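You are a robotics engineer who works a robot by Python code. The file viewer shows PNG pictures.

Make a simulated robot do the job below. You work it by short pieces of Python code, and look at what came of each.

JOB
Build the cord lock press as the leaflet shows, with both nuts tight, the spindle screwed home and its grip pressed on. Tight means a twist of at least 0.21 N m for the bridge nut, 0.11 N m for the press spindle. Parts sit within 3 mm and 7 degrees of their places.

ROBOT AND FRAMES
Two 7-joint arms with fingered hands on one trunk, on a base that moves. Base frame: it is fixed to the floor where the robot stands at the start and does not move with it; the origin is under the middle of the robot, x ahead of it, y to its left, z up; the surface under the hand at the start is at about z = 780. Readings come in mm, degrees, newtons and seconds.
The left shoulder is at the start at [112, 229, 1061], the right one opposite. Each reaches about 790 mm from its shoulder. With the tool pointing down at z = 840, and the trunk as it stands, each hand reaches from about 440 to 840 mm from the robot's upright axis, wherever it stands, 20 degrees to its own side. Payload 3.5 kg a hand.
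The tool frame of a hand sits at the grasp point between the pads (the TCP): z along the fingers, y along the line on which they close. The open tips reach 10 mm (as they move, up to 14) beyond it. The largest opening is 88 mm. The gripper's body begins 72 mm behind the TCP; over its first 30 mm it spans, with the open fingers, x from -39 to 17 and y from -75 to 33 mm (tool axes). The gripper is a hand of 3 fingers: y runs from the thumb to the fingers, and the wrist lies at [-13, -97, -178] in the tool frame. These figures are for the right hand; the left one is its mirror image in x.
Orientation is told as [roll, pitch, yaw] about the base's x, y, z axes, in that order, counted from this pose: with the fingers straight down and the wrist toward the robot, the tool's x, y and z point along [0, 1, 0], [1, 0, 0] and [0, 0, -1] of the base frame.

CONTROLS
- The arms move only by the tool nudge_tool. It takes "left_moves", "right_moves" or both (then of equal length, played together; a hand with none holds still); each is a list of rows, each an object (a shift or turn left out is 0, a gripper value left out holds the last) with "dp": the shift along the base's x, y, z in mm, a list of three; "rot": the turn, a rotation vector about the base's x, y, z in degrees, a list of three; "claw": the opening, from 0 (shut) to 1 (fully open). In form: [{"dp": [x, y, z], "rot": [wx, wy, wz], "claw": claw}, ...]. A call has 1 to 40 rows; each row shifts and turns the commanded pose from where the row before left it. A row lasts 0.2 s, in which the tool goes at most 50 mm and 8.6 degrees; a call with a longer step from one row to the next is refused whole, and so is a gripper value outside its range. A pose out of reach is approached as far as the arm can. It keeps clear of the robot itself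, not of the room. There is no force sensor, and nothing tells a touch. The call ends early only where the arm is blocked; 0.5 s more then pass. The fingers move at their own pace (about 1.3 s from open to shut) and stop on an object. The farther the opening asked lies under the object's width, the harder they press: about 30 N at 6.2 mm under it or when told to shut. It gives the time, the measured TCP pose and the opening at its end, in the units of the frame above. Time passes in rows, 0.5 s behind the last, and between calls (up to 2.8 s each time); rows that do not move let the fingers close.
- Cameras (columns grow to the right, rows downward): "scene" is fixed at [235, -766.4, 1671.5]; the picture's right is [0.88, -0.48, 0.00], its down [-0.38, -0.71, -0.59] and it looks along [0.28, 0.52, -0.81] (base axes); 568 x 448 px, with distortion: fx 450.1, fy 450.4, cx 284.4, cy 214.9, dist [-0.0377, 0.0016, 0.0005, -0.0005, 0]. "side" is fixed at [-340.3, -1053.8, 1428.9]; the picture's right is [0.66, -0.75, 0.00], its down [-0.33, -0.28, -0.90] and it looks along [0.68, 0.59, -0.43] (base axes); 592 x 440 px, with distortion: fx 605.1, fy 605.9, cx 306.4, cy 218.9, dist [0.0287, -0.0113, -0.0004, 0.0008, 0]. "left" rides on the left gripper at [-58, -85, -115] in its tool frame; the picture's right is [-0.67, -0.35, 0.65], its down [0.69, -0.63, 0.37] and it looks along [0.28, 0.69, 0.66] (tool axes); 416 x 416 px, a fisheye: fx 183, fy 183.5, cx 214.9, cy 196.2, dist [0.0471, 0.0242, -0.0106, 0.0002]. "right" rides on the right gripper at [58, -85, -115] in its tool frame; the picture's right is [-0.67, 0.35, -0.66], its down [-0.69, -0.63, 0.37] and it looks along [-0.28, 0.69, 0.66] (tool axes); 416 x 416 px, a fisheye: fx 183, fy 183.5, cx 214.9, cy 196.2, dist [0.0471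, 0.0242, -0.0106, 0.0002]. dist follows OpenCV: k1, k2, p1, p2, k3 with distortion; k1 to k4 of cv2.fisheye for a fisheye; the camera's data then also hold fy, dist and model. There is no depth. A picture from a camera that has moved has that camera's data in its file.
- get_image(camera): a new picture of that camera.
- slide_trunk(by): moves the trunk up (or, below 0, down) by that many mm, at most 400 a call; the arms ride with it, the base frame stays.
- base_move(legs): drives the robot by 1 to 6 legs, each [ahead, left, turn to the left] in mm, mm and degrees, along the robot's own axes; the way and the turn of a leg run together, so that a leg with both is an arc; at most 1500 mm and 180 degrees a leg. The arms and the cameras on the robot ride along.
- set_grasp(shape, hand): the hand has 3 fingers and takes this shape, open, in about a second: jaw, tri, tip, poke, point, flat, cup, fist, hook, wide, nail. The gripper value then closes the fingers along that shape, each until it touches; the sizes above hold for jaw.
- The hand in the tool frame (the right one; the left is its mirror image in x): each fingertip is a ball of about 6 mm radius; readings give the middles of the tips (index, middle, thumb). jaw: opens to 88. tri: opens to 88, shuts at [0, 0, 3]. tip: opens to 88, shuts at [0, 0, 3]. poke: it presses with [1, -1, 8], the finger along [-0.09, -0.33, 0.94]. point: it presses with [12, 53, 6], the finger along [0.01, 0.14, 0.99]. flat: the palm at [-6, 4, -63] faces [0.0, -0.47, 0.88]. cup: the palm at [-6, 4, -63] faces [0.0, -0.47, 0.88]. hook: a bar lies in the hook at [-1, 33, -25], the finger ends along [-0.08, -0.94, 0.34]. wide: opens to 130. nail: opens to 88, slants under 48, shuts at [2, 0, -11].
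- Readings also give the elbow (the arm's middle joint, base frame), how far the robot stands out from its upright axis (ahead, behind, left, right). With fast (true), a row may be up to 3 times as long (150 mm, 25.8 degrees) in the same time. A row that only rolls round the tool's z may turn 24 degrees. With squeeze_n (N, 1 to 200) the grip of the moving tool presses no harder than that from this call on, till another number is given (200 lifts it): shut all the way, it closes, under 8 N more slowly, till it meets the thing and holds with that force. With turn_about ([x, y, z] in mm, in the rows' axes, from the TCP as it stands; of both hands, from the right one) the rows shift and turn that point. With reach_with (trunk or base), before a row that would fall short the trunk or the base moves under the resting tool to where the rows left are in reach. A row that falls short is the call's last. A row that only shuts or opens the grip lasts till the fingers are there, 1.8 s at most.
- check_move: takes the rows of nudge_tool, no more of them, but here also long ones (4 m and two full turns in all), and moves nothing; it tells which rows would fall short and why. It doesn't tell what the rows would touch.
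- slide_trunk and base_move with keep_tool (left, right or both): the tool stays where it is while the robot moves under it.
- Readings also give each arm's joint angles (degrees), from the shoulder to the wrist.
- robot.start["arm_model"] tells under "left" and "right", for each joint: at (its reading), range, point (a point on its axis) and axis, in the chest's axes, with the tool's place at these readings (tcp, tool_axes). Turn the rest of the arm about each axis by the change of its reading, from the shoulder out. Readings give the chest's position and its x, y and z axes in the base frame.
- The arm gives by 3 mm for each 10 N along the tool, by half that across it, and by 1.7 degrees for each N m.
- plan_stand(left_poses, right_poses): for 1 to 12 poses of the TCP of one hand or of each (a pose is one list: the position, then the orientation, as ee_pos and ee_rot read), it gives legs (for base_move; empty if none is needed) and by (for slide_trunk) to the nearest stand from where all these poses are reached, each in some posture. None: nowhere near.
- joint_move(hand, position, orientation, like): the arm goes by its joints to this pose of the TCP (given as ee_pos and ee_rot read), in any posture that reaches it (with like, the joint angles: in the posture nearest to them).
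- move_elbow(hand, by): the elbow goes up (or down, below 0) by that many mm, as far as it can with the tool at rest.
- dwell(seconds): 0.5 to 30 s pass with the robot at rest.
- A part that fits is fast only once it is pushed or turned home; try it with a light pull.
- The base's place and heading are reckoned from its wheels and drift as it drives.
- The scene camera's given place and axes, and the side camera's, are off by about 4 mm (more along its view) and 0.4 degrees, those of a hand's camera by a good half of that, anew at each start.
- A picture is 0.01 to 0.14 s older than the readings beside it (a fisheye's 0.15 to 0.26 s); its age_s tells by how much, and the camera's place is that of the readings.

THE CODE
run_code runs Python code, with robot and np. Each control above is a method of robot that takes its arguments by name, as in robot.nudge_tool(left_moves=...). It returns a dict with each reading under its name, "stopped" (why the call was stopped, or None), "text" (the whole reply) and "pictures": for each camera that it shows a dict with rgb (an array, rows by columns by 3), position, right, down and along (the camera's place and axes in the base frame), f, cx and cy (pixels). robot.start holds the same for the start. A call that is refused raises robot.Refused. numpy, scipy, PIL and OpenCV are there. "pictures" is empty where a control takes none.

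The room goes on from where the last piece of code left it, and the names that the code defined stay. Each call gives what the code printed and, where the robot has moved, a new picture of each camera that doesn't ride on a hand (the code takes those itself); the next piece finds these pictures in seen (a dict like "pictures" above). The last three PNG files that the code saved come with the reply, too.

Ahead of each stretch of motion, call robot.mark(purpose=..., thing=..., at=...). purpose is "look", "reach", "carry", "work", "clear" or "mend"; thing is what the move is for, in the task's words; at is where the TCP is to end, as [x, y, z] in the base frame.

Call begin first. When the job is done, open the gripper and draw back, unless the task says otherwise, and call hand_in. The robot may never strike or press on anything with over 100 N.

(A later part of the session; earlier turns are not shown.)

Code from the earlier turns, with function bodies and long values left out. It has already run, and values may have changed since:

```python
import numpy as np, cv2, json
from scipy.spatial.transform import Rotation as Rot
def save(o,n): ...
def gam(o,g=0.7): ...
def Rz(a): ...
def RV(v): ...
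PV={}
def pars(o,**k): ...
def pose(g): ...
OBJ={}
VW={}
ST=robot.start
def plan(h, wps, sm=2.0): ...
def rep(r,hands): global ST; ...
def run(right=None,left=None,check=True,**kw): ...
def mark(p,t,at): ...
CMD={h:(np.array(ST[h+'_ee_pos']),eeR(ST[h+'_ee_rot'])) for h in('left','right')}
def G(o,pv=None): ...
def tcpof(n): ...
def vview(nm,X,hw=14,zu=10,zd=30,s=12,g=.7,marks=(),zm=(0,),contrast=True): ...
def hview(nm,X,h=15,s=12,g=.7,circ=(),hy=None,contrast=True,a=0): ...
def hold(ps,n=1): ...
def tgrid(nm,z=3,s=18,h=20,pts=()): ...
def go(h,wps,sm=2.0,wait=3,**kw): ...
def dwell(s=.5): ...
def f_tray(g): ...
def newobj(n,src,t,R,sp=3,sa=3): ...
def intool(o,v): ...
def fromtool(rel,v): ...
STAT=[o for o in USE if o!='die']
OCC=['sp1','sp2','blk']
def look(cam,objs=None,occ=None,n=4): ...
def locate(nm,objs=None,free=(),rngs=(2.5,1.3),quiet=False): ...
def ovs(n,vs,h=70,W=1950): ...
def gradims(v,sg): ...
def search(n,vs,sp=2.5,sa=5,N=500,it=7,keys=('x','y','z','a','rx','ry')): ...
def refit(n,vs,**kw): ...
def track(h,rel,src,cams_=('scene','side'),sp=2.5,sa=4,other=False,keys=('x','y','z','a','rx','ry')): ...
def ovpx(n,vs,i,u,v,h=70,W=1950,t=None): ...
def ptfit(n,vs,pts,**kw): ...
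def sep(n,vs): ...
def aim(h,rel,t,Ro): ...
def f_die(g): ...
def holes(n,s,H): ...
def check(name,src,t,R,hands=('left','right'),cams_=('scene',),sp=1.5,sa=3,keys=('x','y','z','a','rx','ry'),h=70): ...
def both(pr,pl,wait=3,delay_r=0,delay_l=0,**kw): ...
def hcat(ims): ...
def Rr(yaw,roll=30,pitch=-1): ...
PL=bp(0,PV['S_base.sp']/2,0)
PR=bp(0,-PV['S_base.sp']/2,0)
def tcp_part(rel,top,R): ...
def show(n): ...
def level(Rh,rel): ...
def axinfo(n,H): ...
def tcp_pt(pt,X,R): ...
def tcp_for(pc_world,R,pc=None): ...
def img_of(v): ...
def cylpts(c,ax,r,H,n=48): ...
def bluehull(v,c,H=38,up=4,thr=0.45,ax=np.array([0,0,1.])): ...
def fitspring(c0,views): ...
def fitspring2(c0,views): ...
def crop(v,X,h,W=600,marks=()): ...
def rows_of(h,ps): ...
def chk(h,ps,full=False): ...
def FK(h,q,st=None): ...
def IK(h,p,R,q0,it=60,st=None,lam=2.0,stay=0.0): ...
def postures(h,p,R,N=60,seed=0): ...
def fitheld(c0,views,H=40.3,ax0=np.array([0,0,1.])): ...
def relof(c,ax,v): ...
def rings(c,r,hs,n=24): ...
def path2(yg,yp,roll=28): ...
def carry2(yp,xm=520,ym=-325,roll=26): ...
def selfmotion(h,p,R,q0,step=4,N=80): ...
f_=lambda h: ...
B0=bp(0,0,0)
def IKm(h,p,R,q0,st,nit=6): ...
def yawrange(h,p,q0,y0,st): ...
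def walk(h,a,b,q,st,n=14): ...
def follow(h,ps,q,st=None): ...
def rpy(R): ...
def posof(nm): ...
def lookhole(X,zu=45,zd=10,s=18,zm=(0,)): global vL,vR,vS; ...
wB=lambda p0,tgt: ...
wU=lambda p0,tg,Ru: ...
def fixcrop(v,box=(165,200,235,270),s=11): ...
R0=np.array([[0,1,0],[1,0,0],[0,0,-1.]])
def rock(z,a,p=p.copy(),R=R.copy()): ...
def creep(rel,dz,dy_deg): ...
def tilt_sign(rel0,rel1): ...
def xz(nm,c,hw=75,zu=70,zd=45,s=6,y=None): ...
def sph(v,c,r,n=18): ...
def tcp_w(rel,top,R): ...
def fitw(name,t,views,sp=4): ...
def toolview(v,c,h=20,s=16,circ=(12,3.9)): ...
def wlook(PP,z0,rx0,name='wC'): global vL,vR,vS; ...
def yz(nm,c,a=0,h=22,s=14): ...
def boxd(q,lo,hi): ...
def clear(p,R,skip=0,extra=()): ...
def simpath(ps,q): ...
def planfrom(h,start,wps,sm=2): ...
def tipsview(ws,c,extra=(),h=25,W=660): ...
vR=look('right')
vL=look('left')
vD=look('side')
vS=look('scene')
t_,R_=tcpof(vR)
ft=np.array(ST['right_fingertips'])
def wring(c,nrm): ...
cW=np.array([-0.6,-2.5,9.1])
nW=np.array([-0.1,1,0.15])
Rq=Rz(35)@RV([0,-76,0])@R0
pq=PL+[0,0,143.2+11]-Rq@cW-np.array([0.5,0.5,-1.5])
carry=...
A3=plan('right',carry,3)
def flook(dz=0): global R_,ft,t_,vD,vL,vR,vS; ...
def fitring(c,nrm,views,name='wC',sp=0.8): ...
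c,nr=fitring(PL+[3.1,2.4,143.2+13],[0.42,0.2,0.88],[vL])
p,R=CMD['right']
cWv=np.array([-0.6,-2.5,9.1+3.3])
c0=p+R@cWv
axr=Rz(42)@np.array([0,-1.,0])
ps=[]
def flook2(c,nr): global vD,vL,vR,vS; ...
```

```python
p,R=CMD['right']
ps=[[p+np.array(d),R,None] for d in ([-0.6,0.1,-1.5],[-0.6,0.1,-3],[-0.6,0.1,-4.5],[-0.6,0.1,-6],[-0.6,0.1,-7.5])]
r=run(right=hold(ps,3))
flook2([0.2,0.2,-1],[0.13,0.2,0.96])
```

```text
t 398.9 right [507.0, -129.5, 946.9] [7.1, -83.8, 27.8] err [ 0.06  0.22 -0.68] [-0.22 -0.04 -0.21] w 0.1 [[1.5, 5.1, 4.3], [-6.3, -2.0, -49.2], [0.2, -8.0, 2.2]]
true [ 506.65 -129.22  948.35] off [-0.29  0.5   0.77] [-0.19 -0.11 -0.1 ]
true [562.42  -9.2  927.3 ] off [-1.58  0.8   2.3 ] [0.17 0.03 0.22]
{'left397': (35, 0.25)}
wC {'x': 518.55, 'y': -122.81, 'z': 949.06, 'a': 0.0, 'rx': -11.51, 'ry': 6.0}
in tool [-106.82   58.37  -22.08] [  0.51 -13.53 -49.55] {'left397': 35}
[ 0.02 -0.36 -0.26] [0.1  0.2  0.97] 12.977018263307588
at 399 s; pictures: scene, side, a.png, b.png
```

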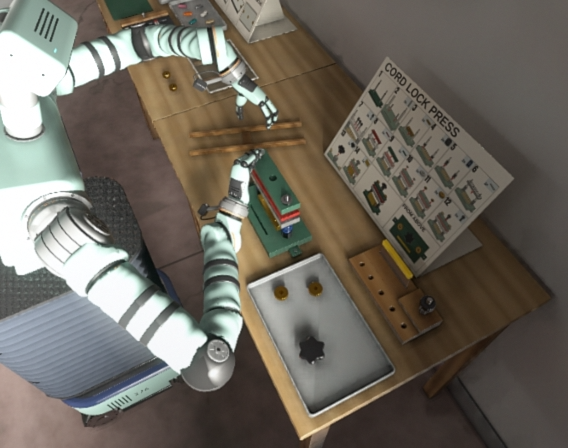

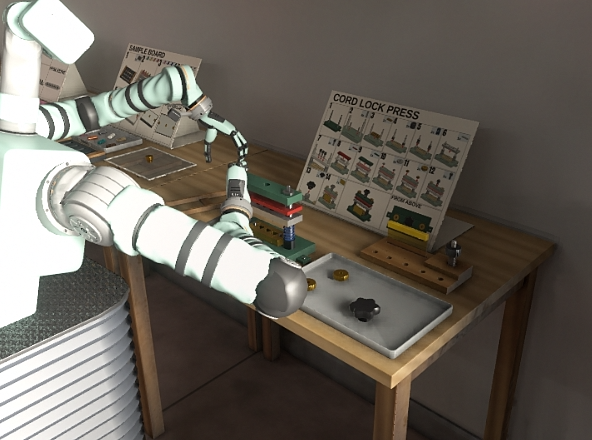

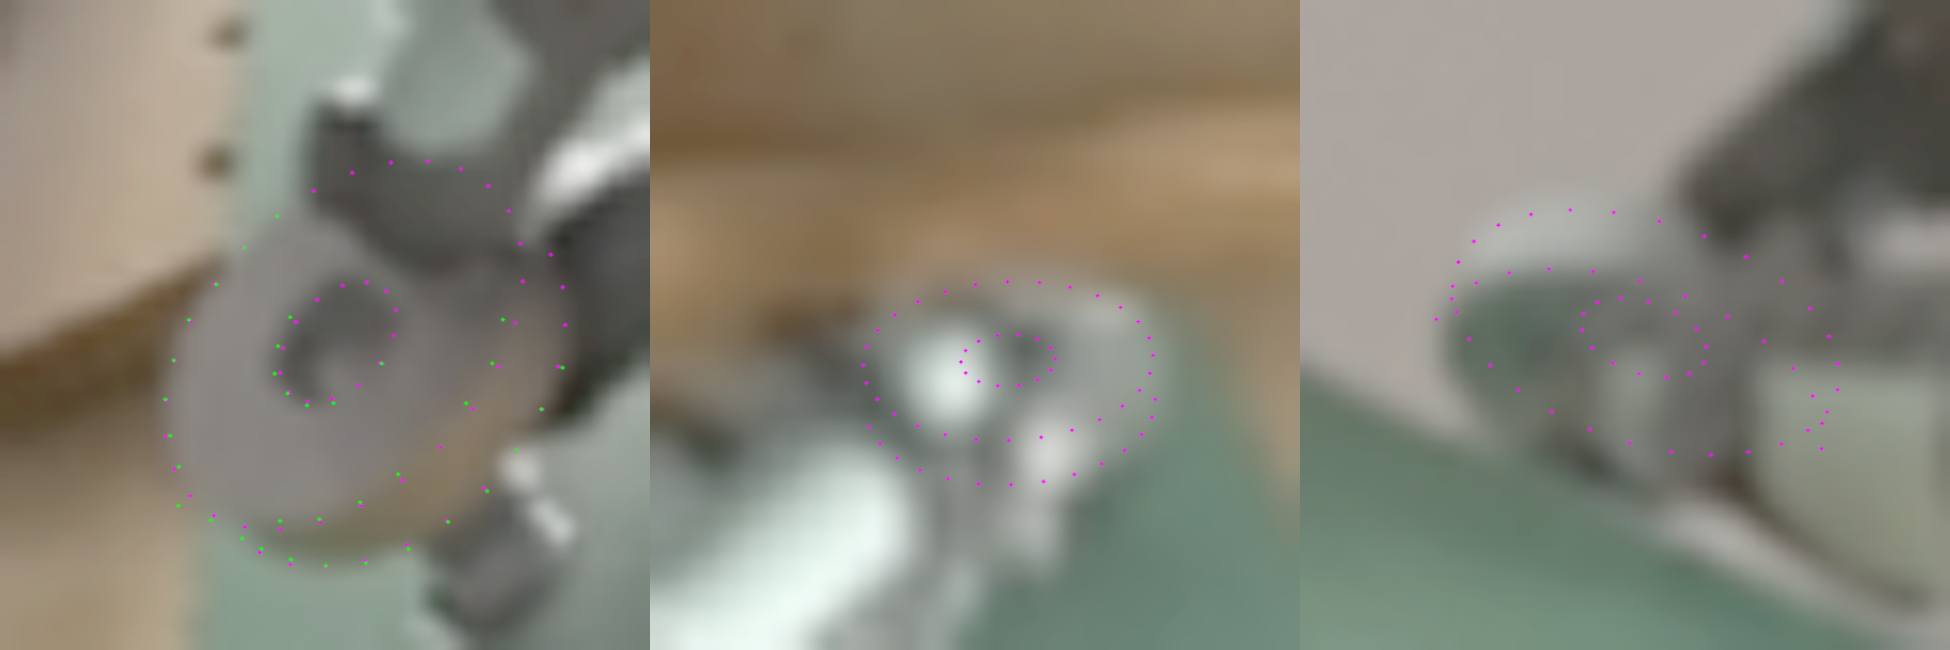

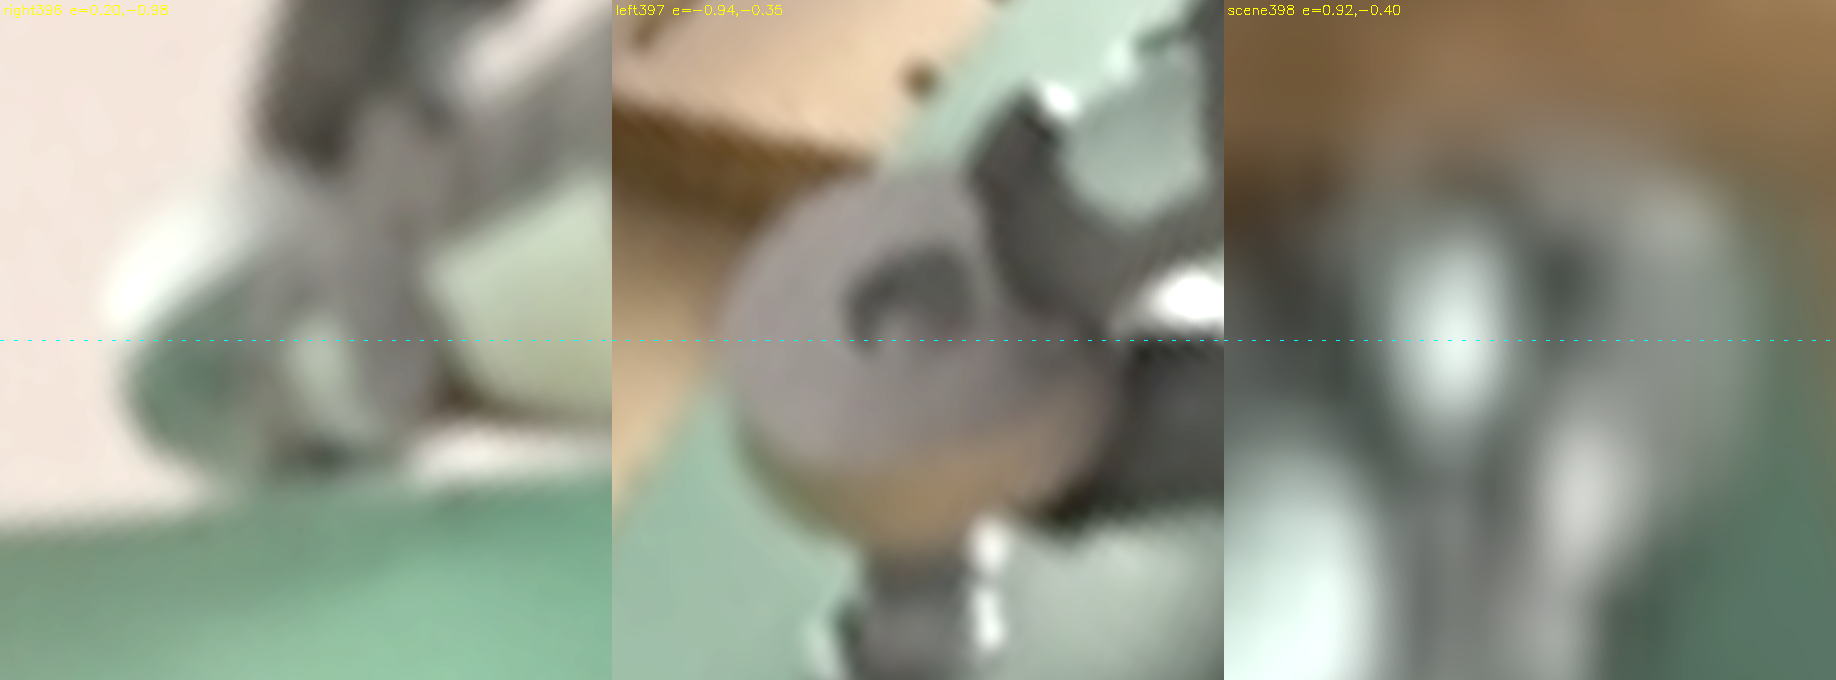

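```python
p,R=CMD['right']
hd=Rz(35)@np.array([1,0,0.])
r=run(right=hold([[p+[0,0,-1.4],R,None],[p+[0,0,-2.6],R,None]],1))
mark('clear','washer',list(p-hd*30))
ps=[[p+[0,0,-1.6],R,0.08],[p+[0,0,-0.2]-hd*2,R,None],[p+[0,0,0.5]-hd*7,R,None],[p+[0,0,2]-hd*16,R,None],[p+[0,0,8]-hd*26,R,None]]
r=run(right=hold(ps,2))
vL=look('left'); locate(vL,quiet=True); vS=look('scene'); vR=look('right')
save(hcat([vview(w,PL+[0,0,125],hw=18,zu=28,zd=12,s=17) for w in (vR,vL,vS)]),'b.png')
```

```text
t 399.6 right [506.3, -129.6, 944.9] [6.9, -83.8, 28.0] err [-0.64  0.12 -0.08] [-0.24 -0.05 -0.21] w 0.1 [[1.5, 5.1, 4.3], [-6.3, -2.0, -49.2], [0.6, -7.3, 2.1]]
t 401.3 right [486.4, -143.8, 955.2] [7.0, -83.8, 28.0] err [ 0.76  0.83 -0.38] [-0.23 -0.05 -0.11] w 7.3 [[1.3, 9.7, 2.8], [-7.4, -3.7, -39.7], [0.5, -9.4, 2.5]]
true [562.45  -9.27 927.16] off [-1.55  0.73  2.16] [0.19 0.02 0.22]
at 401 s; pictures: scene, side, b.png
```

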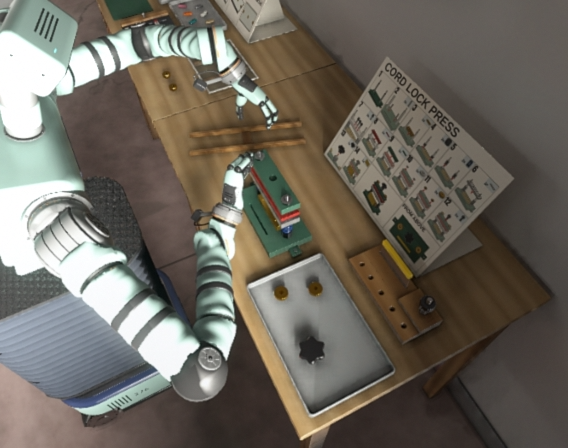

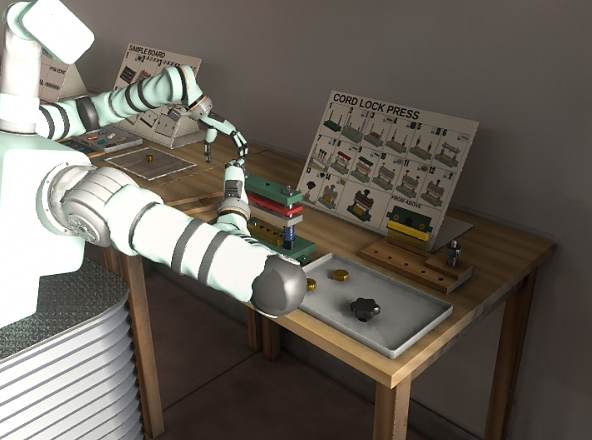

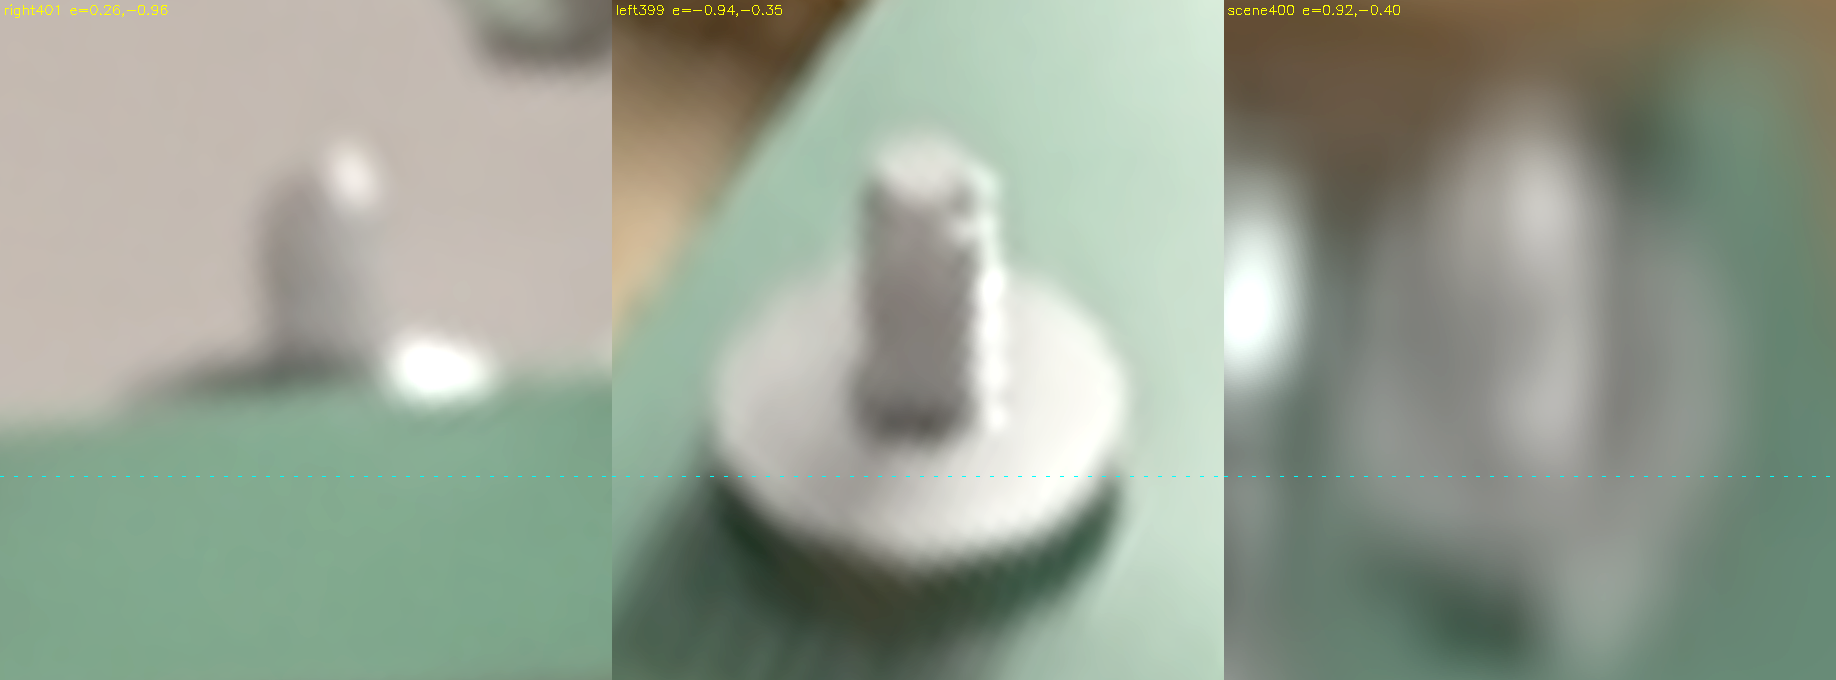

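```python
n=newobj('wL','w2',PL+[0,0,130],np.eye(3),1,1); OCC.append('wL')
ims=[vview(w,PR+[0,0,125],hw=10,zu=22,zd=4,s=24) for w in ('right336','right338','right324')]
save(hcat(ims),'a.png')
for nm_ in('nut1','nut2'): show(nm_)
print([(k,round(PV[k],2)) for k in PV if k.startswith('nut') or k.startswith('n.')])
save(hcat([vview(w,posof('nut1'),hw=20,zu=14,zd=24,s=12) for w in ('right362','side391','right336','right367')]),'b.png')
for PP,nm_ in((PL,'PL'),(PR,'PR'),(B0,'C')):
    for q0_ in ([55,75,-15,82,140,-100,-20],):
        p_=PP+[0,0,142]
        q,e,pts=IKm('right',p_,Rr(40,0,0),np.array(q0_,float),ST)
        print(nm_,np.round(q),round(e,2),yawrange('right',p_,q,40,ST))
```

```text
nut1 {'x': 431.05, 'y': -385.27, 'z': 801.93}
nut2 {'x': 500.74, 'y': -412.16, 'z': 802.0}
[('nut1.x', np.float64(431.05)), ('nut1.y', np.float64(-385.27)), ('nut1.z', np.float64(801.93)), ('nut2.x', np.float64(500.74)), ('nut2.y', np.float64(-412.16)), ('nut2.z', np.float64(802.0))]
PL [ 82.  67. -42. 119. 105. -90.  57.] 0.0 [(-90, array([ 158.,   26., -143.,   93.,  163.,  -94.,  170.])), (120, array([  86.,   51.,  -39.,   86.,  157., -122.,  -19.]))]
PR [ 59.  86. -22. 116. 118. -81.  30.] 0.05 [(-90, array([ 157.,   51., -146.,  107.,  143.,  -95.,  171.])), (100, array([  70.,   70.,  -26.,   92.,  158., -120.,  -17.]))]
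C [ 72.  77. -33. 120. 111. -86.  45.] 0.01 [(-90, array([ 158.,   38., -144.,  101.,  153.,  -93.,  171.])), (110, array([  78.,   62.,  -34.,   91.,  157., -120.,  -18.]))]
at 401 s; pictures: a.png, b.png
```

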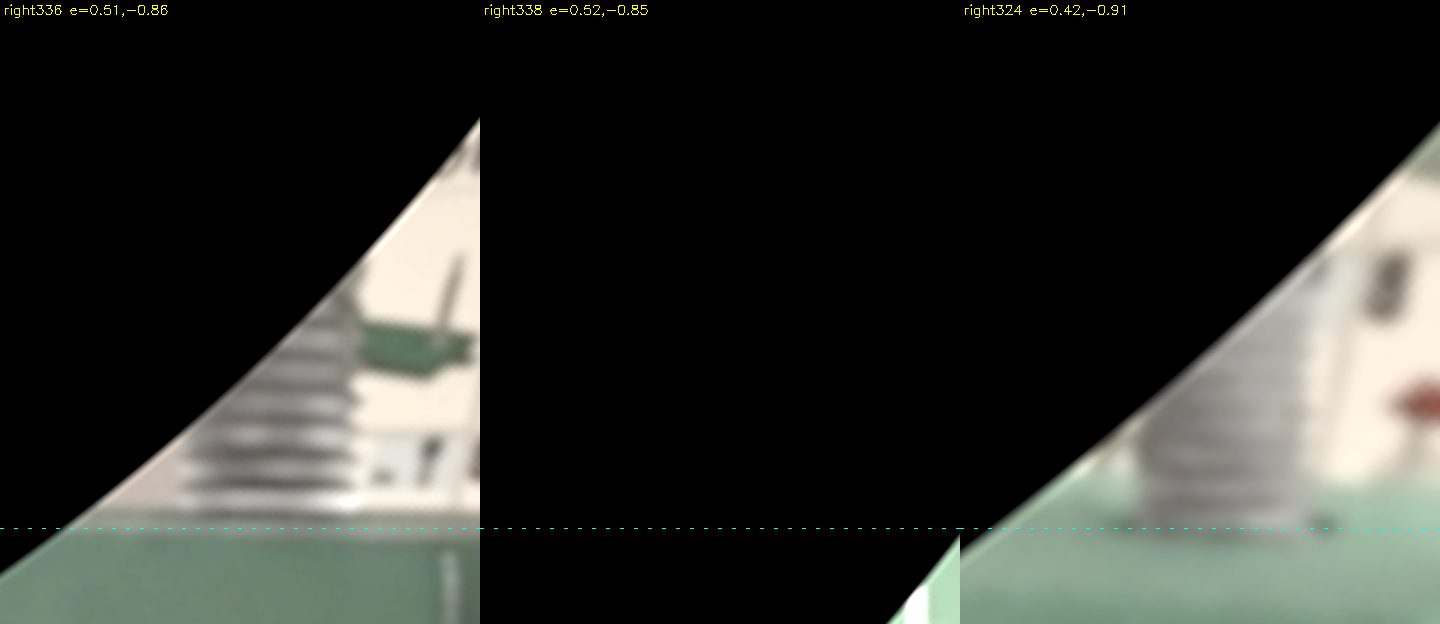

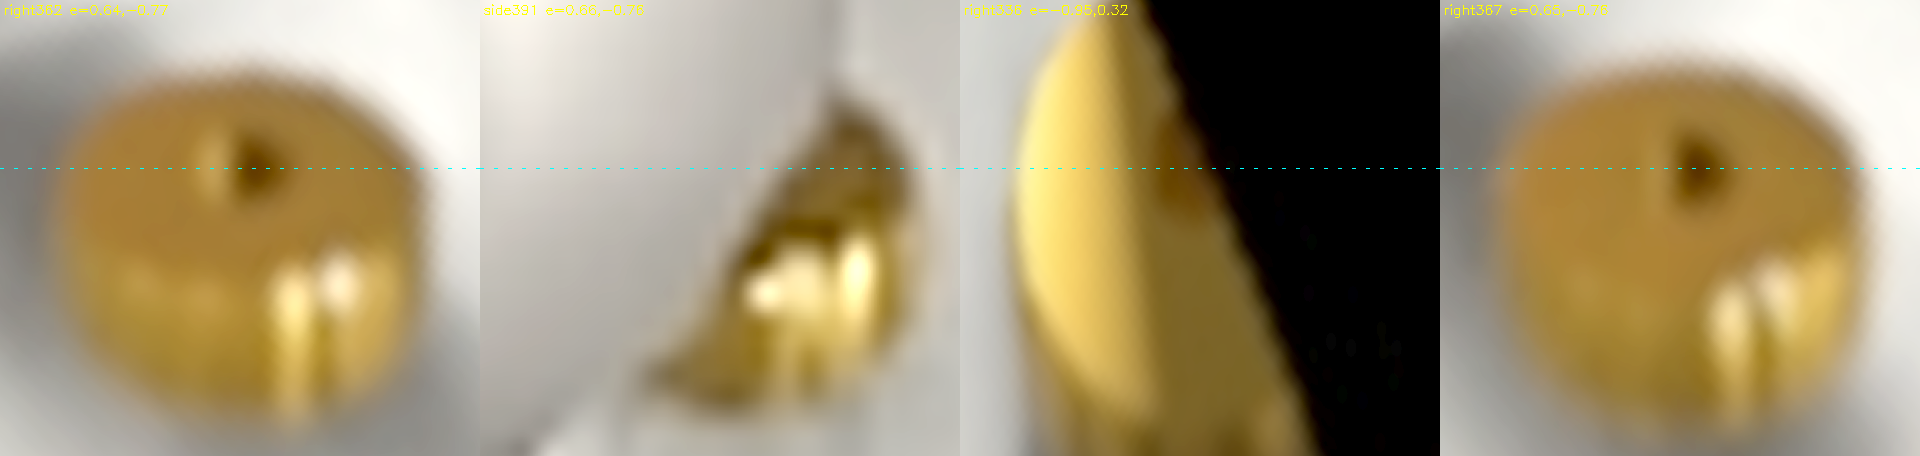

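```python
N2=posof('nut2')
Rn=Rr(45,0,0)
cN=np.array([-0.5,0.0,-6.0])
tg=N2-Rn@cN
mark('reach','bridge nut',list(tg))
back=[(np.array([488,-215,975.]),Rr(40,0,-68),32),(np.array([490,-330,965.]),Rr(45,0,-40),42),(np.array([N2[0],N2[1],860.]),Rn,35)]
A=plan('right',back,2)
print(len(A),chk('right',A+[[tg,Rn,None]]),min(clear(a_,b_)[0] for a_,b_,c_ in A))
r=run(right=hold(A,0))
r=robot.set_grasp(shape='tri',hand='right'); rep(r,['right'])
p,R=CMD['right']
r=go('right',[(p+[0,0,-10],None,10,0.48),(tg+[-0.8,-0.8,22],Rn,10)])
print(ST['right_joint angles'])
v=look('right'); locate(v,free=['nut2.x','nut2.y']); show('nut2'); t_,R_=tcpof(v); print(R_.T@(posof('nut2')-t_))
save(hcat([gam(crop(v,N2+[0,0,5],50,660),.7),hview(v,posof('nut2'),h=25,s=13.2,circ=[15.2,3.9])]),'a.png')
```

```text
14 every row is in reach 19.4
t 404.7 right [500.5, -412.0, 859.6] [0.2, 0.0, 45.0] err [-0.24  0.16 -0.4 ] [ 0.14  0.14 -0.  ] w 7.4 [[1.3, 9.7, 2.8], [-7.4, -3.7, -39.7], [0.5, -9.4, 2.5]]
t 405.6 right [500.7, -411.9, 859.5] [0.2, -0.1, 45.0] err [-0.04  0.26 -0.5 ] [0.21 0.07 0.  ] w 81.7 [[6.5, 49.6, 2.8], [-8.2, 45.1, 4.0], [-0.3, -48.6, 2.0]]
t 407.8 right [500.2, -413.3, 816.7] [0.2, -0.1, 45.0] err [ 0.62 -0.69 -1.3 ] [0.21 0.07 0.  ] w 42.3 [[7.0, 26.7, 4.6], [-7.7, 27.3, 3.3], [0.2, -27.9, 1.9]]
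[-27.4, 134.6, 2.2, 96.8, 4.0, 35.8, 75.2]
{'right402': (311, 0.29)}
right402 res [ 0.09  1.39 -1.13  0.03 -0.2  -0.25] true [ 500.45 -411.55  814.86] off [ 0.87  1.06 -3.13] [ 0.24 -0.1  -0.25]
nut2 {'x': 500.02, 'y': -412.43, 'z': 802.0}
[-0.35 -0.98 12.86]
at 408 s; pictures: scene, side, a.png
```

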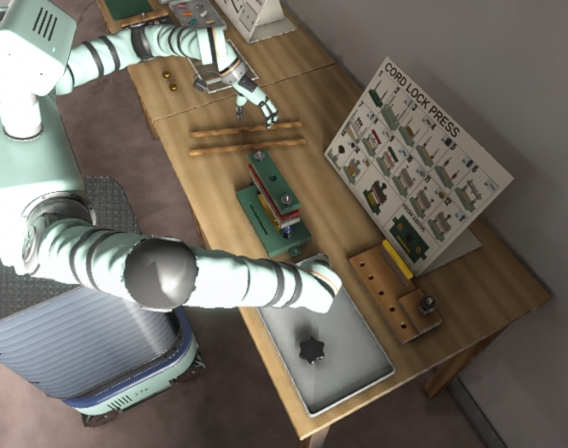

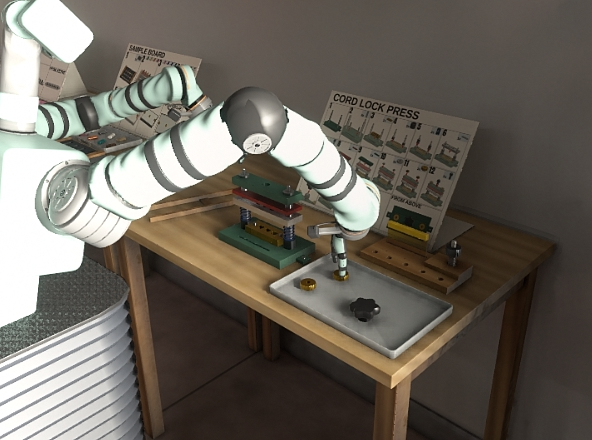

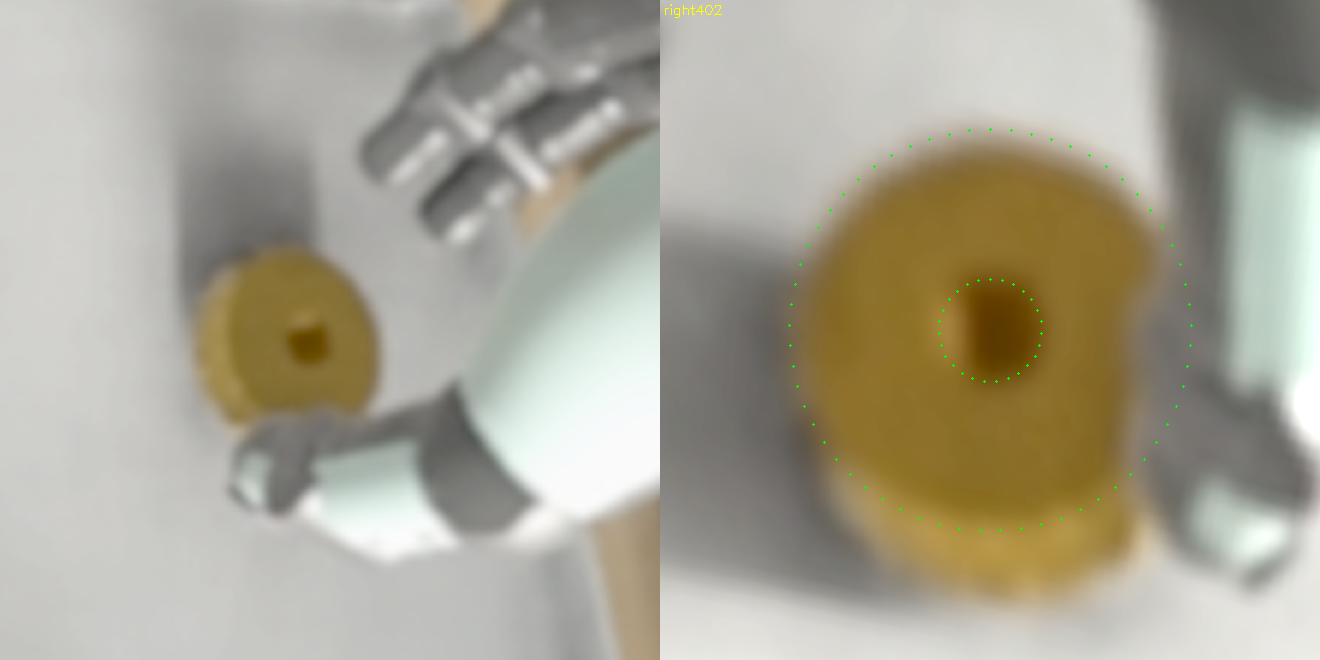

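```python
qn=np.array(ST['right_joint angles'])
print(ST["right joints allow a turn about the tool's z of"] if "right joints allow a turn about the tool's z of" in ST else [k for k in ST if 'allow' in k])
def rawchk(h,ps):
    return chk(h,ps)
import re
def rowsfor(h,ps):
    p,R=CMD[h]; rows=[]
    for p1,R1,c in ps:
        rows.append({'dp':[float(x) for x in p1-p],'rot':[float(x) for x in Rot.from_matrix(R1@R.T).as_rotvec(degrees=True)]}); p,R=p1,R1
    return rows
def chkfull(h,ps):
    r=robot.check_move(**{h+'_moves':rowsfor(h,ps)}); return r['text']
for PP,nm_ in((PL,'PL'),(PR,'PR')):
  for y0 in (60,90,120,150):
    base_=[[np.array([495,-380,900.]),Rr(50,0,0),None],[np.array([500,-300,975.]),Rr((50+y0)/2,0,0),None],[PP+[0,0,160],Rr(y0,0,0),None]]
    ys=list(range(y0-15,y0-301,-15))
    t=chkfull('right',base_+[[PP+[0,0,145],Rr(y,0,0),None] for y in ys])
    m=re.search(r'row (\d+)',t); 
    print(nm_,y0,('first short at yaw',(ys[int(m.group(1))-4] if int(m.group(1))>3 else 'approach %s'%m.group(1))) if m else 'all',t[t.find('(row'):][:110])
```

```text
[140.0, -80.0]
PL 60 ('first short at yaw', 45) (row 4: joint 2, 7 at its end (1 is at the shoulder); short by 4.0 mm and 3.0 degrees; another posture of the 
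PL 90 ('first short at yaw', 'approach 3') (row 3: joint 2 at its end (1 is at the shoulder); short by 9.0 mm and 1.0 degrees; another posture of the arm
PL 120 ('first short at yaw', 'approach 3') (row 3: joint 2 at its end (1 is at the shoulder); short by 59.0 mm and 11.0 degrees; another posture of the a
PL 150 ('first short at yaw', 'approach 3') (row 3: joint 2 at its end (1 is at the shoulder); short by 100.0 mm and 28.0 degrees; another posture of the 
PR 60 ('first short at yaw', 15) (row 6: joint 2, 7 at its end (1 is at the shoulder); short by 2.0 mm and 10.0 degrees; another posture of the
PR 90 ('first short at yaw', 15) (row 8: joint 2, 7 at its end (1 is at the shoulder); short by 2.0 mm and 10.0 degrees; another posture of the
PR 120 ('first short at yaw', 15) (row 10: joint 2, 7 at its end (1 is at the shoulder); short by 2.0 mm and 10.0 degrees; another posture of th
PR 150 ('first short at yaw', 'approach 3') (row 3: joint 1, 2 at its end (1 is at the shoulder); short by 14.0 mm and 15.0 degrees; another posture of th
at 408 s; pictures: scene, side
```

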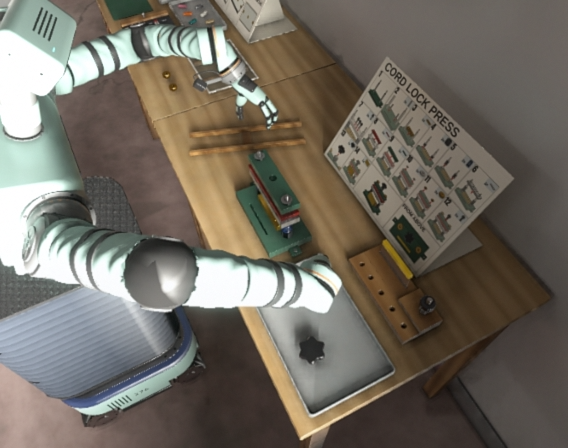

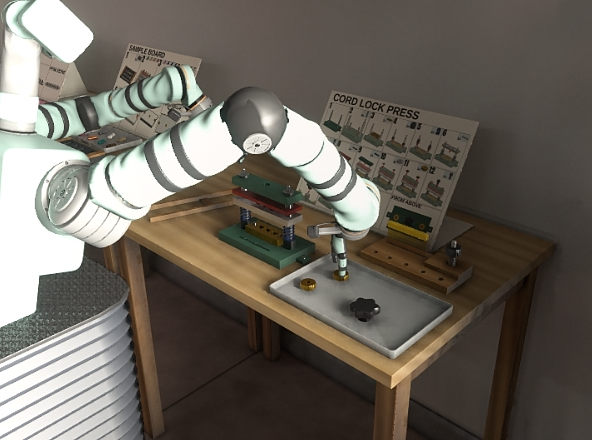

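```python
out=FK('right',qn,ST); print(type(out),[np.shape(o) for o in out])
def jsim(qa,qb,n=11):
    for f in np.linspace(0,1,n):
        o=FK('right',qa+(qb-qa)*f,ST); p_,R_1=o[0],o[1]
        print(round(f,2),np.round(p_),'tilt',round(np.degrees(np.arccos(-R_1[2,2]))),clear(p_,R_1))
pA=np.array([490,-420,880.])
qa,e,_=IK('right',pA,Rr(45,0,0),qn,st=ST); print(np.round(qa),e)
for pB,yB in (((480,-340,990),70),((515,-150,1000),95),((490,-420,930),60)):
    qb,e,_=IKm('right',np.array(pB,float),Rr(yB,0,0),np.array([55,75,-15,95,140,-100,-15.]),ST); print(pB,np.round(qb),e)
    jsim(qa,qb,9)
```

```text
<class 'tuple'> [(3,), (3, 3), (7, 3), (7, 3)]
[ -8. 137. -12.  99.  -2.  44.  80.] 8.804180373545023e-05
(480, -340, 990) [  49.   87.   -5.  100.  152. -106.   -5.] 0.13184916271757174
code217:5: RuntimeWarning: invalid value encountered in arccos
  print(round(f,2),np.round(p_),'tilt',round(np.degrees(np.arccos(-R_1[2,2]))),clear(p_,R_1))
Traceback (most recent call last):
  File "code217", line 10, in <module>
    jsim(qa,qb,9)
    ~~~~^^^^^^^^^
  File "code217", line 5, in jsim
    print(round(f,2),np.round(p_),'tilt',round(np.degrees(np.arccos(-R_1[2,2]))),clear(p_,R_1))
                                         ~~~~~^^^^^^^^^^^^^^^^^^^^^^^^^^^^^^^^^^
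ValueError: cannot convert float NaN to integer
at 408 s; pictures: none, as the robot has not moved
```

```python
def jsim(qa,qb,n=11):
    for f in np.linspace(0,1,n):
        o=FK('right',qa+(qb-qa)*f,ST); p_,R_1=o[0],o[1]
        print(round(f,2),np.round(p_),'tilt',round(np.degrees(np.arccos(np.clip(-R_1[2,2],-1,1)))),clear(p_,R_1))
for pB,yB in (((480,-340,990),70),((515,-150,1000),95),((490,-420,930),60)):
    qb,e,_=IKm('right',np.array(pB,float),Rr(yB,0,0),np.array([55,75,-15,95,140,-100,-15.]),ST); print(pB,np.round(qb),e)
    jsim(qa,qb,9)
```

```text
(480, -340, 990) [  49.   87.   -5.  100.  152. -106.   -5.] 0.13184916271757174
0.0 [ 490. -420.  880.] tilt 0 (np.float64(89.9), 'plates', (12, 45, -60))
0.12 [ 560. -435.  930.] tilt 21 (np.float64(127.0), 'plates', (12, 45, -60))
0.25 [ 599. -468.  975.] tilt 34 (np.float64(168.8), 'plates', (61, -92, -122))
0.38 [ 609. -500.  995.] tilt 36 (np.float64(169.7), 'studR', (61, -92, -122))
0.5 [ 600. -510.  989.] tilt 30 (np.float64(169.4), 'studR', (61, -92, -122))
0.62 [ 580. -488.  972.] tilt 19 (np.float64(166.9), 'studR', (61, -92, -122))
0.75 [ 552. -441.  962.] tilt 9 (np.float64(153.4), 'plates', (5, 35, -30))
0.88 [ 517. -386.  969.] tilt 2 (np.float64(91.5), 'studR', (5, 35, -30))
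1.0 [ 480. -340.  990.] tilt 0 (np.float64(69.3), 'studR', (2, 18, -12))
(515, -150, 1000) [  85.   60.  -33.   95.  149. -111.   -1.] 0.14272294644234762
0.0 [ 490. -420.  880.] tilt 0 (np.float64(89.9), 'plates', (12, 45, -60))
0.12 [ 561. -450.  933.] tilt 23 (np.float64(143.8), 'table', (0, -7, -1))
0.25 [ 600. -490.  969.] tilt 35 (np.float64(178.1), 'plates', (61, -92, -122))
0.38 [ 617. -510.  970.] tilt 35 (np.float64(166.9), 'studR', (61, -92, -122))
0.5 [ 626. -485.  946.] tilt 27 (np.float64(139.9), 'studR', (61, -92, -122))
0.62 [ 625. -413.  925.] tilt 15 (np.float64(104.5), 'studR', (61, -92, -122))
0.75 [ 606. -314.  930.] tilt 7 (np.float64(66.7), 'plates', (0, -14, -16))
0.88 [ 566. -221.  958.] tilt 5 (np.float64(34.9), 'plates', (0, -7, -1))
1.0 [ 515. -150. 1000.] tilt 0 (np.float64(66.0), 'plates', (0.5, 6, 0))
(490, -420, 930) [ 29.  88.   5.  93. 146. -98. -17.] 0.07672031367294618
0.0 [ 490. -420.  880.] tilt 0 (np.float64(89.9), 'plates', (12, 45, -60))
0.12 [ 559. -438.  922.] tilt 21 (np.float64(124.0), 'plates', (12, 45, -60))
0.25 [ 598. -477.  960.] tilt 34 (np.float64(170.0), 'table', (0, -7, -1))
0.38 [ 608. -519.  977.] tilt 38 (np.float64(180.2), 'plates', (61, -92, -122))
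0.5 [ 597. -545.  969.] tilt 33 (np.float64(178.7), 'table', (0, -7, -1))
0.62 [ 574. -542.  946.] tilt 24 (np.float64(157.1), 'table', (0, -7, -1))
0.75 [ 547. -511.  926.] tilt 14 (np.float64(137.2), 'table', (0.5, 6, 0))
0.88 [ 518. -465.  920.] tilt 6 (np.float64(131.1), 'table', (0.5, 6, 0))
1.0 [ 490. -420.  930.] tilt 0 (np.float64(99.9), 'studR', (12, 45, -60))
at 408 s; pictures: none, as the robot has not moved
```

```python
N2=posof('nut2')
p,R=CMD['right']
tg=N2-R_@np.array([-0.5,-0.2,-6.0]); d=tg-t_; print(d)
pd=p+d
r=run(right=[[p+[d[0],d[1],-6],R,None],[pd+[0,0,5],R,None],[pd,R,None],[pd,R,None],[pd,R,0.0],[pd,R,None]],squeeze_n=12)
STAT.remove('nut2')
v=look('right'); locate(v); t_,R_=tcpof(v); print(R_.T@(N2-t_))
relN=(np.array([-0.5,-0.2,(R_.T@(N2-t_))[2]]),R_.T@np.eye(3))
mark('carry','bridge nut',list(PL+[0,0,150]))
r=run(right=hold([[pd+[0,0,z],R,None] for z in (5,15,30)],3))
n,vs,rel=track('right',relN,'nut2',sp=1.5,sa=4,keys=('x','y','z','rx','ry'))
save(gam(ovs(n,vs,28),.7),'a.png')
```

```text
[ -0.63  -0.36 -18.87]
t 410.3 right [499.8, -413.1, 798.7] [0.2, -0.1, 45.0] err [ 0.85 -0.13 -0.43] [0.21 0.07 0.  ] w 20.3 [[7.9, 15.5, 4.2], [-7.0, 17.0, 3.9], [-0.6, -19.5, 3.1]]
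{'right403': (227, 0.27)}
right403 res [ 0.09  1.35 -1.18  0.02 -0.17 -0.2 ] true [ 499.61 -410.92  796.72] off [ 0.66  2.05 -2.41] [ 0.25 -0.07 -0.25]
[-1.35 -0.76 -5.28]
t 411.8 right [498.1, -414.3, 827.1] [0.2, -0.1, 45.0] err [-0.85 -1.33 -2.03] [0.21 0.07 0.  ] w 19.8 [[7.4, 14.1, 3.9], [-7.0, 17.0, 3.9], [-0.6, -19.5, 3.1]]
{'right404': (258, 0.37)}
right404 res [ 0.6   1.29 -0.69  0.01 -0.14 -0.14] true [ 500.22 -413.02  826.01] off [ 1.27 -0.05 -3.12] [ 0.23 -0.04 -0.17]
{'right404': (29, 0.09), 'side406': (16, 0.17)}
nut2_404 {'x': 501.39, 'y': -414.98, 'z': 830.86, 'a': 0.08, 'rx': 0.04, 'ry': 1.75}
in tool [-2.2  -0.53 -4.85] [ 1.78  0.52 44.75] {'right404': 29, 'scene405': 0, 'side406': 16}
at 412 s; pictures: scene, side, a.png
```

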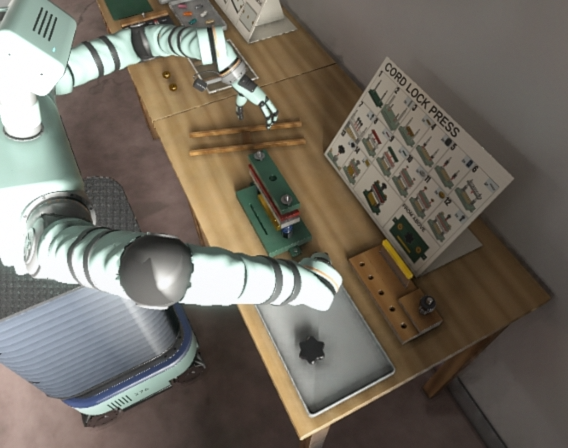

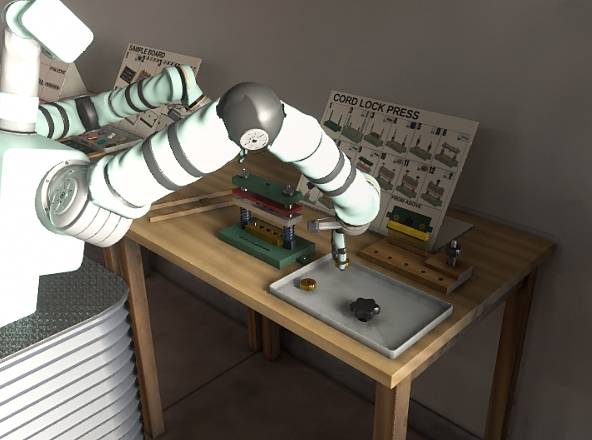

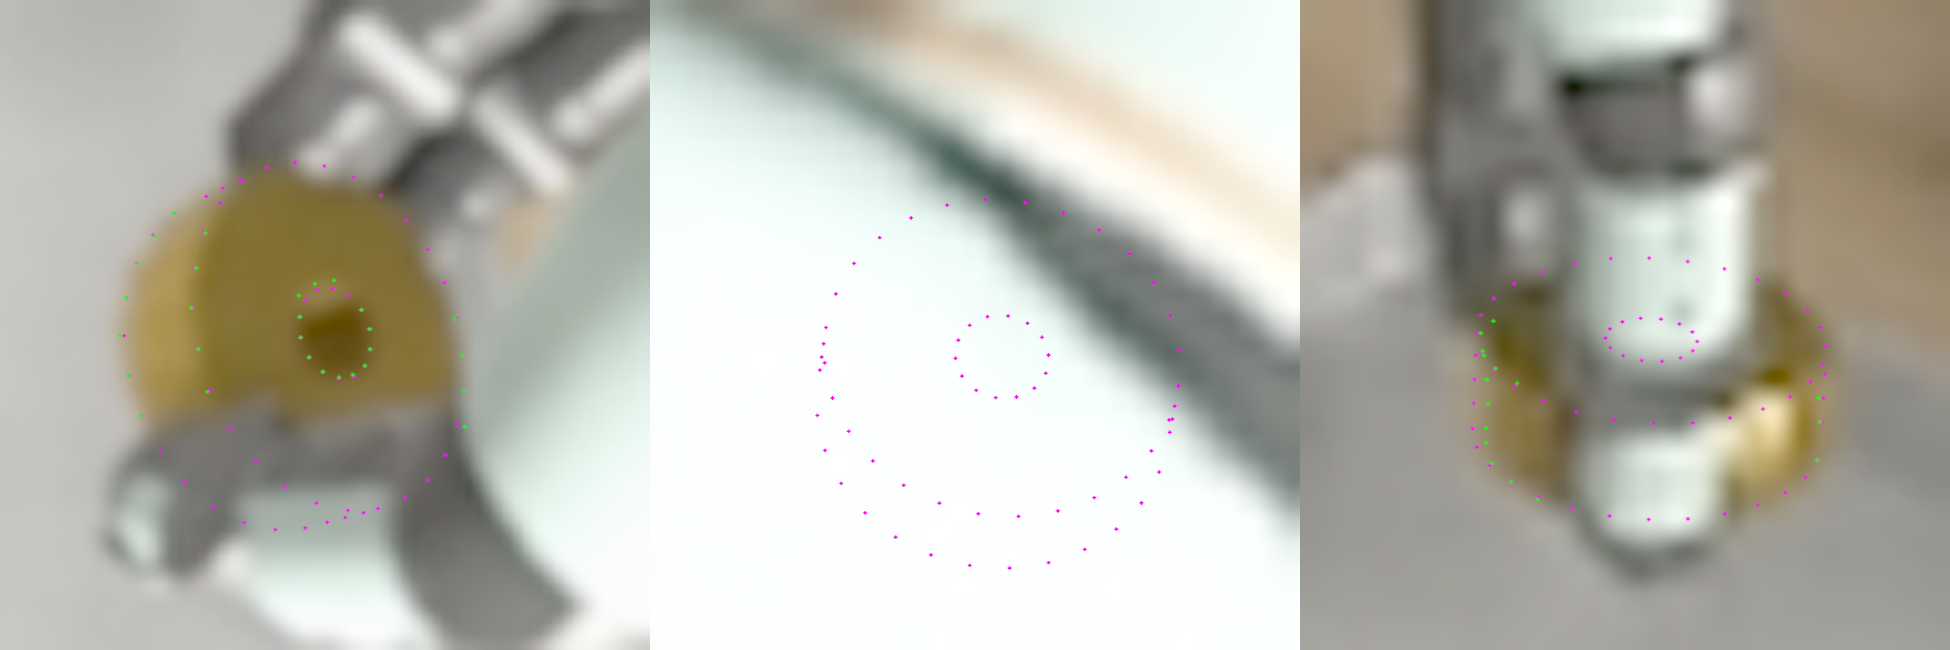

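```python
relN=rel
r=go('right',[(np.array([494,-416,882.]),None,20)],wait=0,sm=1)
pB=np.array([490,-330,975.]); RBj=Rr(75,0,0)
qb,e,_=IKm('right',pB,RBj,np.array([55,75,-15,95,140,-100,-15.]),ST); print(np.round(qb))
r=robot.joint_move(hand='right',position=[float(x) for x in pB],orientation=rpy(RBj),like=[float(x) for x in qb])
CMD['right']=(pB,RBj); rep(r,['right']); print(r['stopped'],ST['right_joint angles'],ST["right joints allow a turn about the tool's z of"] if "right joints allow a turn about the tool's z of" in ST else '')
n,vs,rel=track('right',relN,'nut2',sp=1.5,sa=4,keys=('x','y','z','rx','ry'),other=True)
save(gam(ovs(n,vs,28),.7),'a.png')
```

```text
t 413.0 right [493.7, -416.4, 880.0] [0.2, 0.0, 44.9] err [-0.3 -0.4 -2. ] [ 0.14  0.14 -0.1 ] w 19.7 [[7.5, 15.0, 3.7], [-7.0, 17.0, 3.9], [0.7, -18.3, 3.6]]
[  53.   84.   -9.   98.  152. -108.   -8.]
Traceback (most recent call last):
  File "code220", line 5, in <module>
    r=robot.joint_move(hand='right',position=[float(x) for x in pB],orientation=rpy(RBj),like=[float(x) for x in qb])
Refused: it found no way there; nothing moved
at 413 s; pictures: scene, side
```

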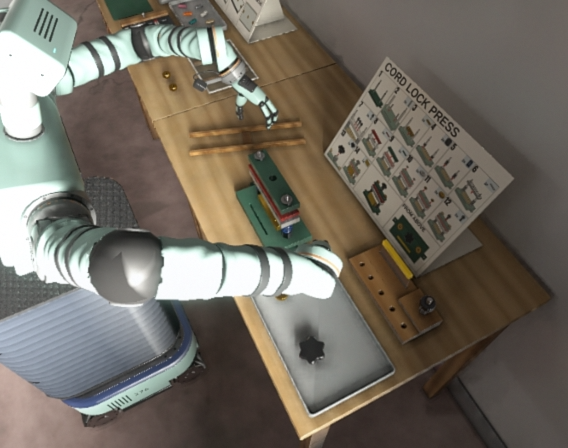

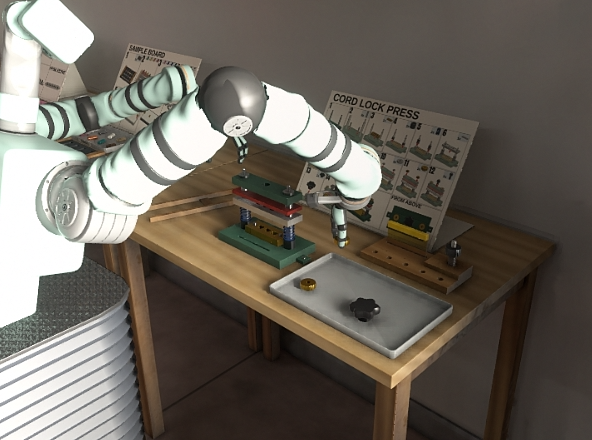

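```python
qa=np.array(ST['right_joint angles']); print(qa)
def jdev(qa,qb):
    P_=[FK('right',qa+(qb-qa)*f,ST) for f in np.linspace(0,1,21)]
    a,b=P_[0][0],P_[-1][0]; u=(b-a)/np.linalg.norm(b-a)
    dev=max(np.linalg.norm(o[0]-(a+u*np.clip((o[0]-a)@u,0,np.linalg.norm(b-a)))) for o in P_)
    return round(dev),round(min(o[0][2] for o in P_)),round(max(np.degrees(np.arccos(np.clip(-o[1][2,2],-1,1))) for o in P_)),min(clear(o[0],o[1])[0] for o in P_),round(max(o[0][0] for o in P_))
res_=[]
for pB in ((490,-330,975),(520,-400,950),(540,-330,980),(500,-260,1000),(480,-400,900)):
  for yB in (10,30,50,75):
    for q0_ in ([45,110,-25,105,100,-50,10],[55,75,-15,95,140,-100,-15.]):
        qb,e,_=IK('right',np.array(pB,float),Rr(yB,0,0),np.array(q0_,float),st=ST)
        if e<0.5: res_.append((jdev(qa,qb),pB,yB,np.round(qb)))
for x in sorted(res_,key=lambda x:x[0][0])[:16]: print(x)
```

```text
[ -6.6 136.2 -11.7  99.5  -4.6  43.1  82.9]
((93, 883, 24, np.float64(85.4), 557), (480, -400, 900), 10, array([ 39., 123., -35., 120., 110., -36.,  29.]))
((101, 883, 31, np.float64(85.4), 601), (520, -400, 950), 10, array([ 24., 106.,   1., 109., 114., -66.,  36.]))
((105, 883, 28, np.float64(78.2), 585), (480, -400, 900), 10, array([ -7.,  96.,  29., 118., 103., -67.,  40.]))
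((106, 883, 31, np.float64(85.4), 591), (520, -400, 950), 10, array([ 46., 111., -25., 110., 115., -60.,  34.]))
((119, 883, 30, np.float64(82.1), 568), (480, -400, 900), 30, array([ 42., 119., -38., 113., 137., -41., -13.]))
((119, 883, 31, np.float64(82.3), 594), (480, -400, 900), 30, array([ -1.,  94.,  23., 111., 120., -68.,   9.]))
((123, 883, 31, np.float64(56.5), 591), (490, -330, 975), 10, array([ 42., 106.,  -9., 122., 113., -75.,  55.]))
((124, 883, 31, np.float64(56.6), 588), (490, -330, 975), 10, array([ 50., 108., -18., 122., 113., -72.,  54.]))
((129, 883, 35, np.float64(85.4), 608), (520, -400, 950), 30, array([ 30.,  97.,  -1., 102., 127., -76.,  11.]))
((131, 883, 34, np.float64(85.4), 596), (520, -400, 950), 30, array([ 46., 108., -25., 103., 133., -63.,   2.]))
((135, 883, 33, np.float64(54.5), 599), (490, -330, 975), 30, array([ 34., 103.,  -1., 115., 125., -73.,  25.]))
((136, 883, 32, np.float64(54.4), 591), (490, -330, 975), 30, array([ 49., 109., -20., 116., 127., -65.,  21.]))
((143, 883, 35, np.float64(61.5), 607), (540, -330, 980), 10, array([ 63.,  92., -24., 112., 110., -88.,  57.]))
((143, 883, 35, np.float64(61.5), 607), (540, -330, 980), 10, array([ 63.,  92., -25., 112., 110., -87.,  57.]))
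((144, 883, 34, np.float64(44.3), 601), (500, -260, 1000), 10, array([  73.,   88.,  -26.,  124.,  114., -101.,   77.]))
((144, 883, 34, np.float64(44.8), 599), (500, -260, 1000), 10, array([ 76.,  90., -31., 124., 113., -97.,  76.]))
at 413 s; pictures: none, as the robot has not moved
```

```python
pB=np.array([490,-330,975.]); RBj=Rr(30,0,0); qb=[45,105,-15,115,127,-67,22]
try:
    r=robot.joint_move(hand='right',position=[float(x) for x in pB],orientation=rpy(RBj),like=[float(x) for x in qb])
    CMD['right']=(pB,RBj); rep(r,['right']); print(r['stopped'],ST['right_joint angles'])
    n,vs,rel=track('right',relN,'nut2',sp=1.5,sa=4,keys=('x','y','z','rx','ry'),other=True)
    save(gam(ovs(n,vs,28),.7),'a.png')
except robot.Refused as e: print('refused',e)
```

```text
refused it found no way there; nothing moved
at 413 s; pictures: scene, side
```

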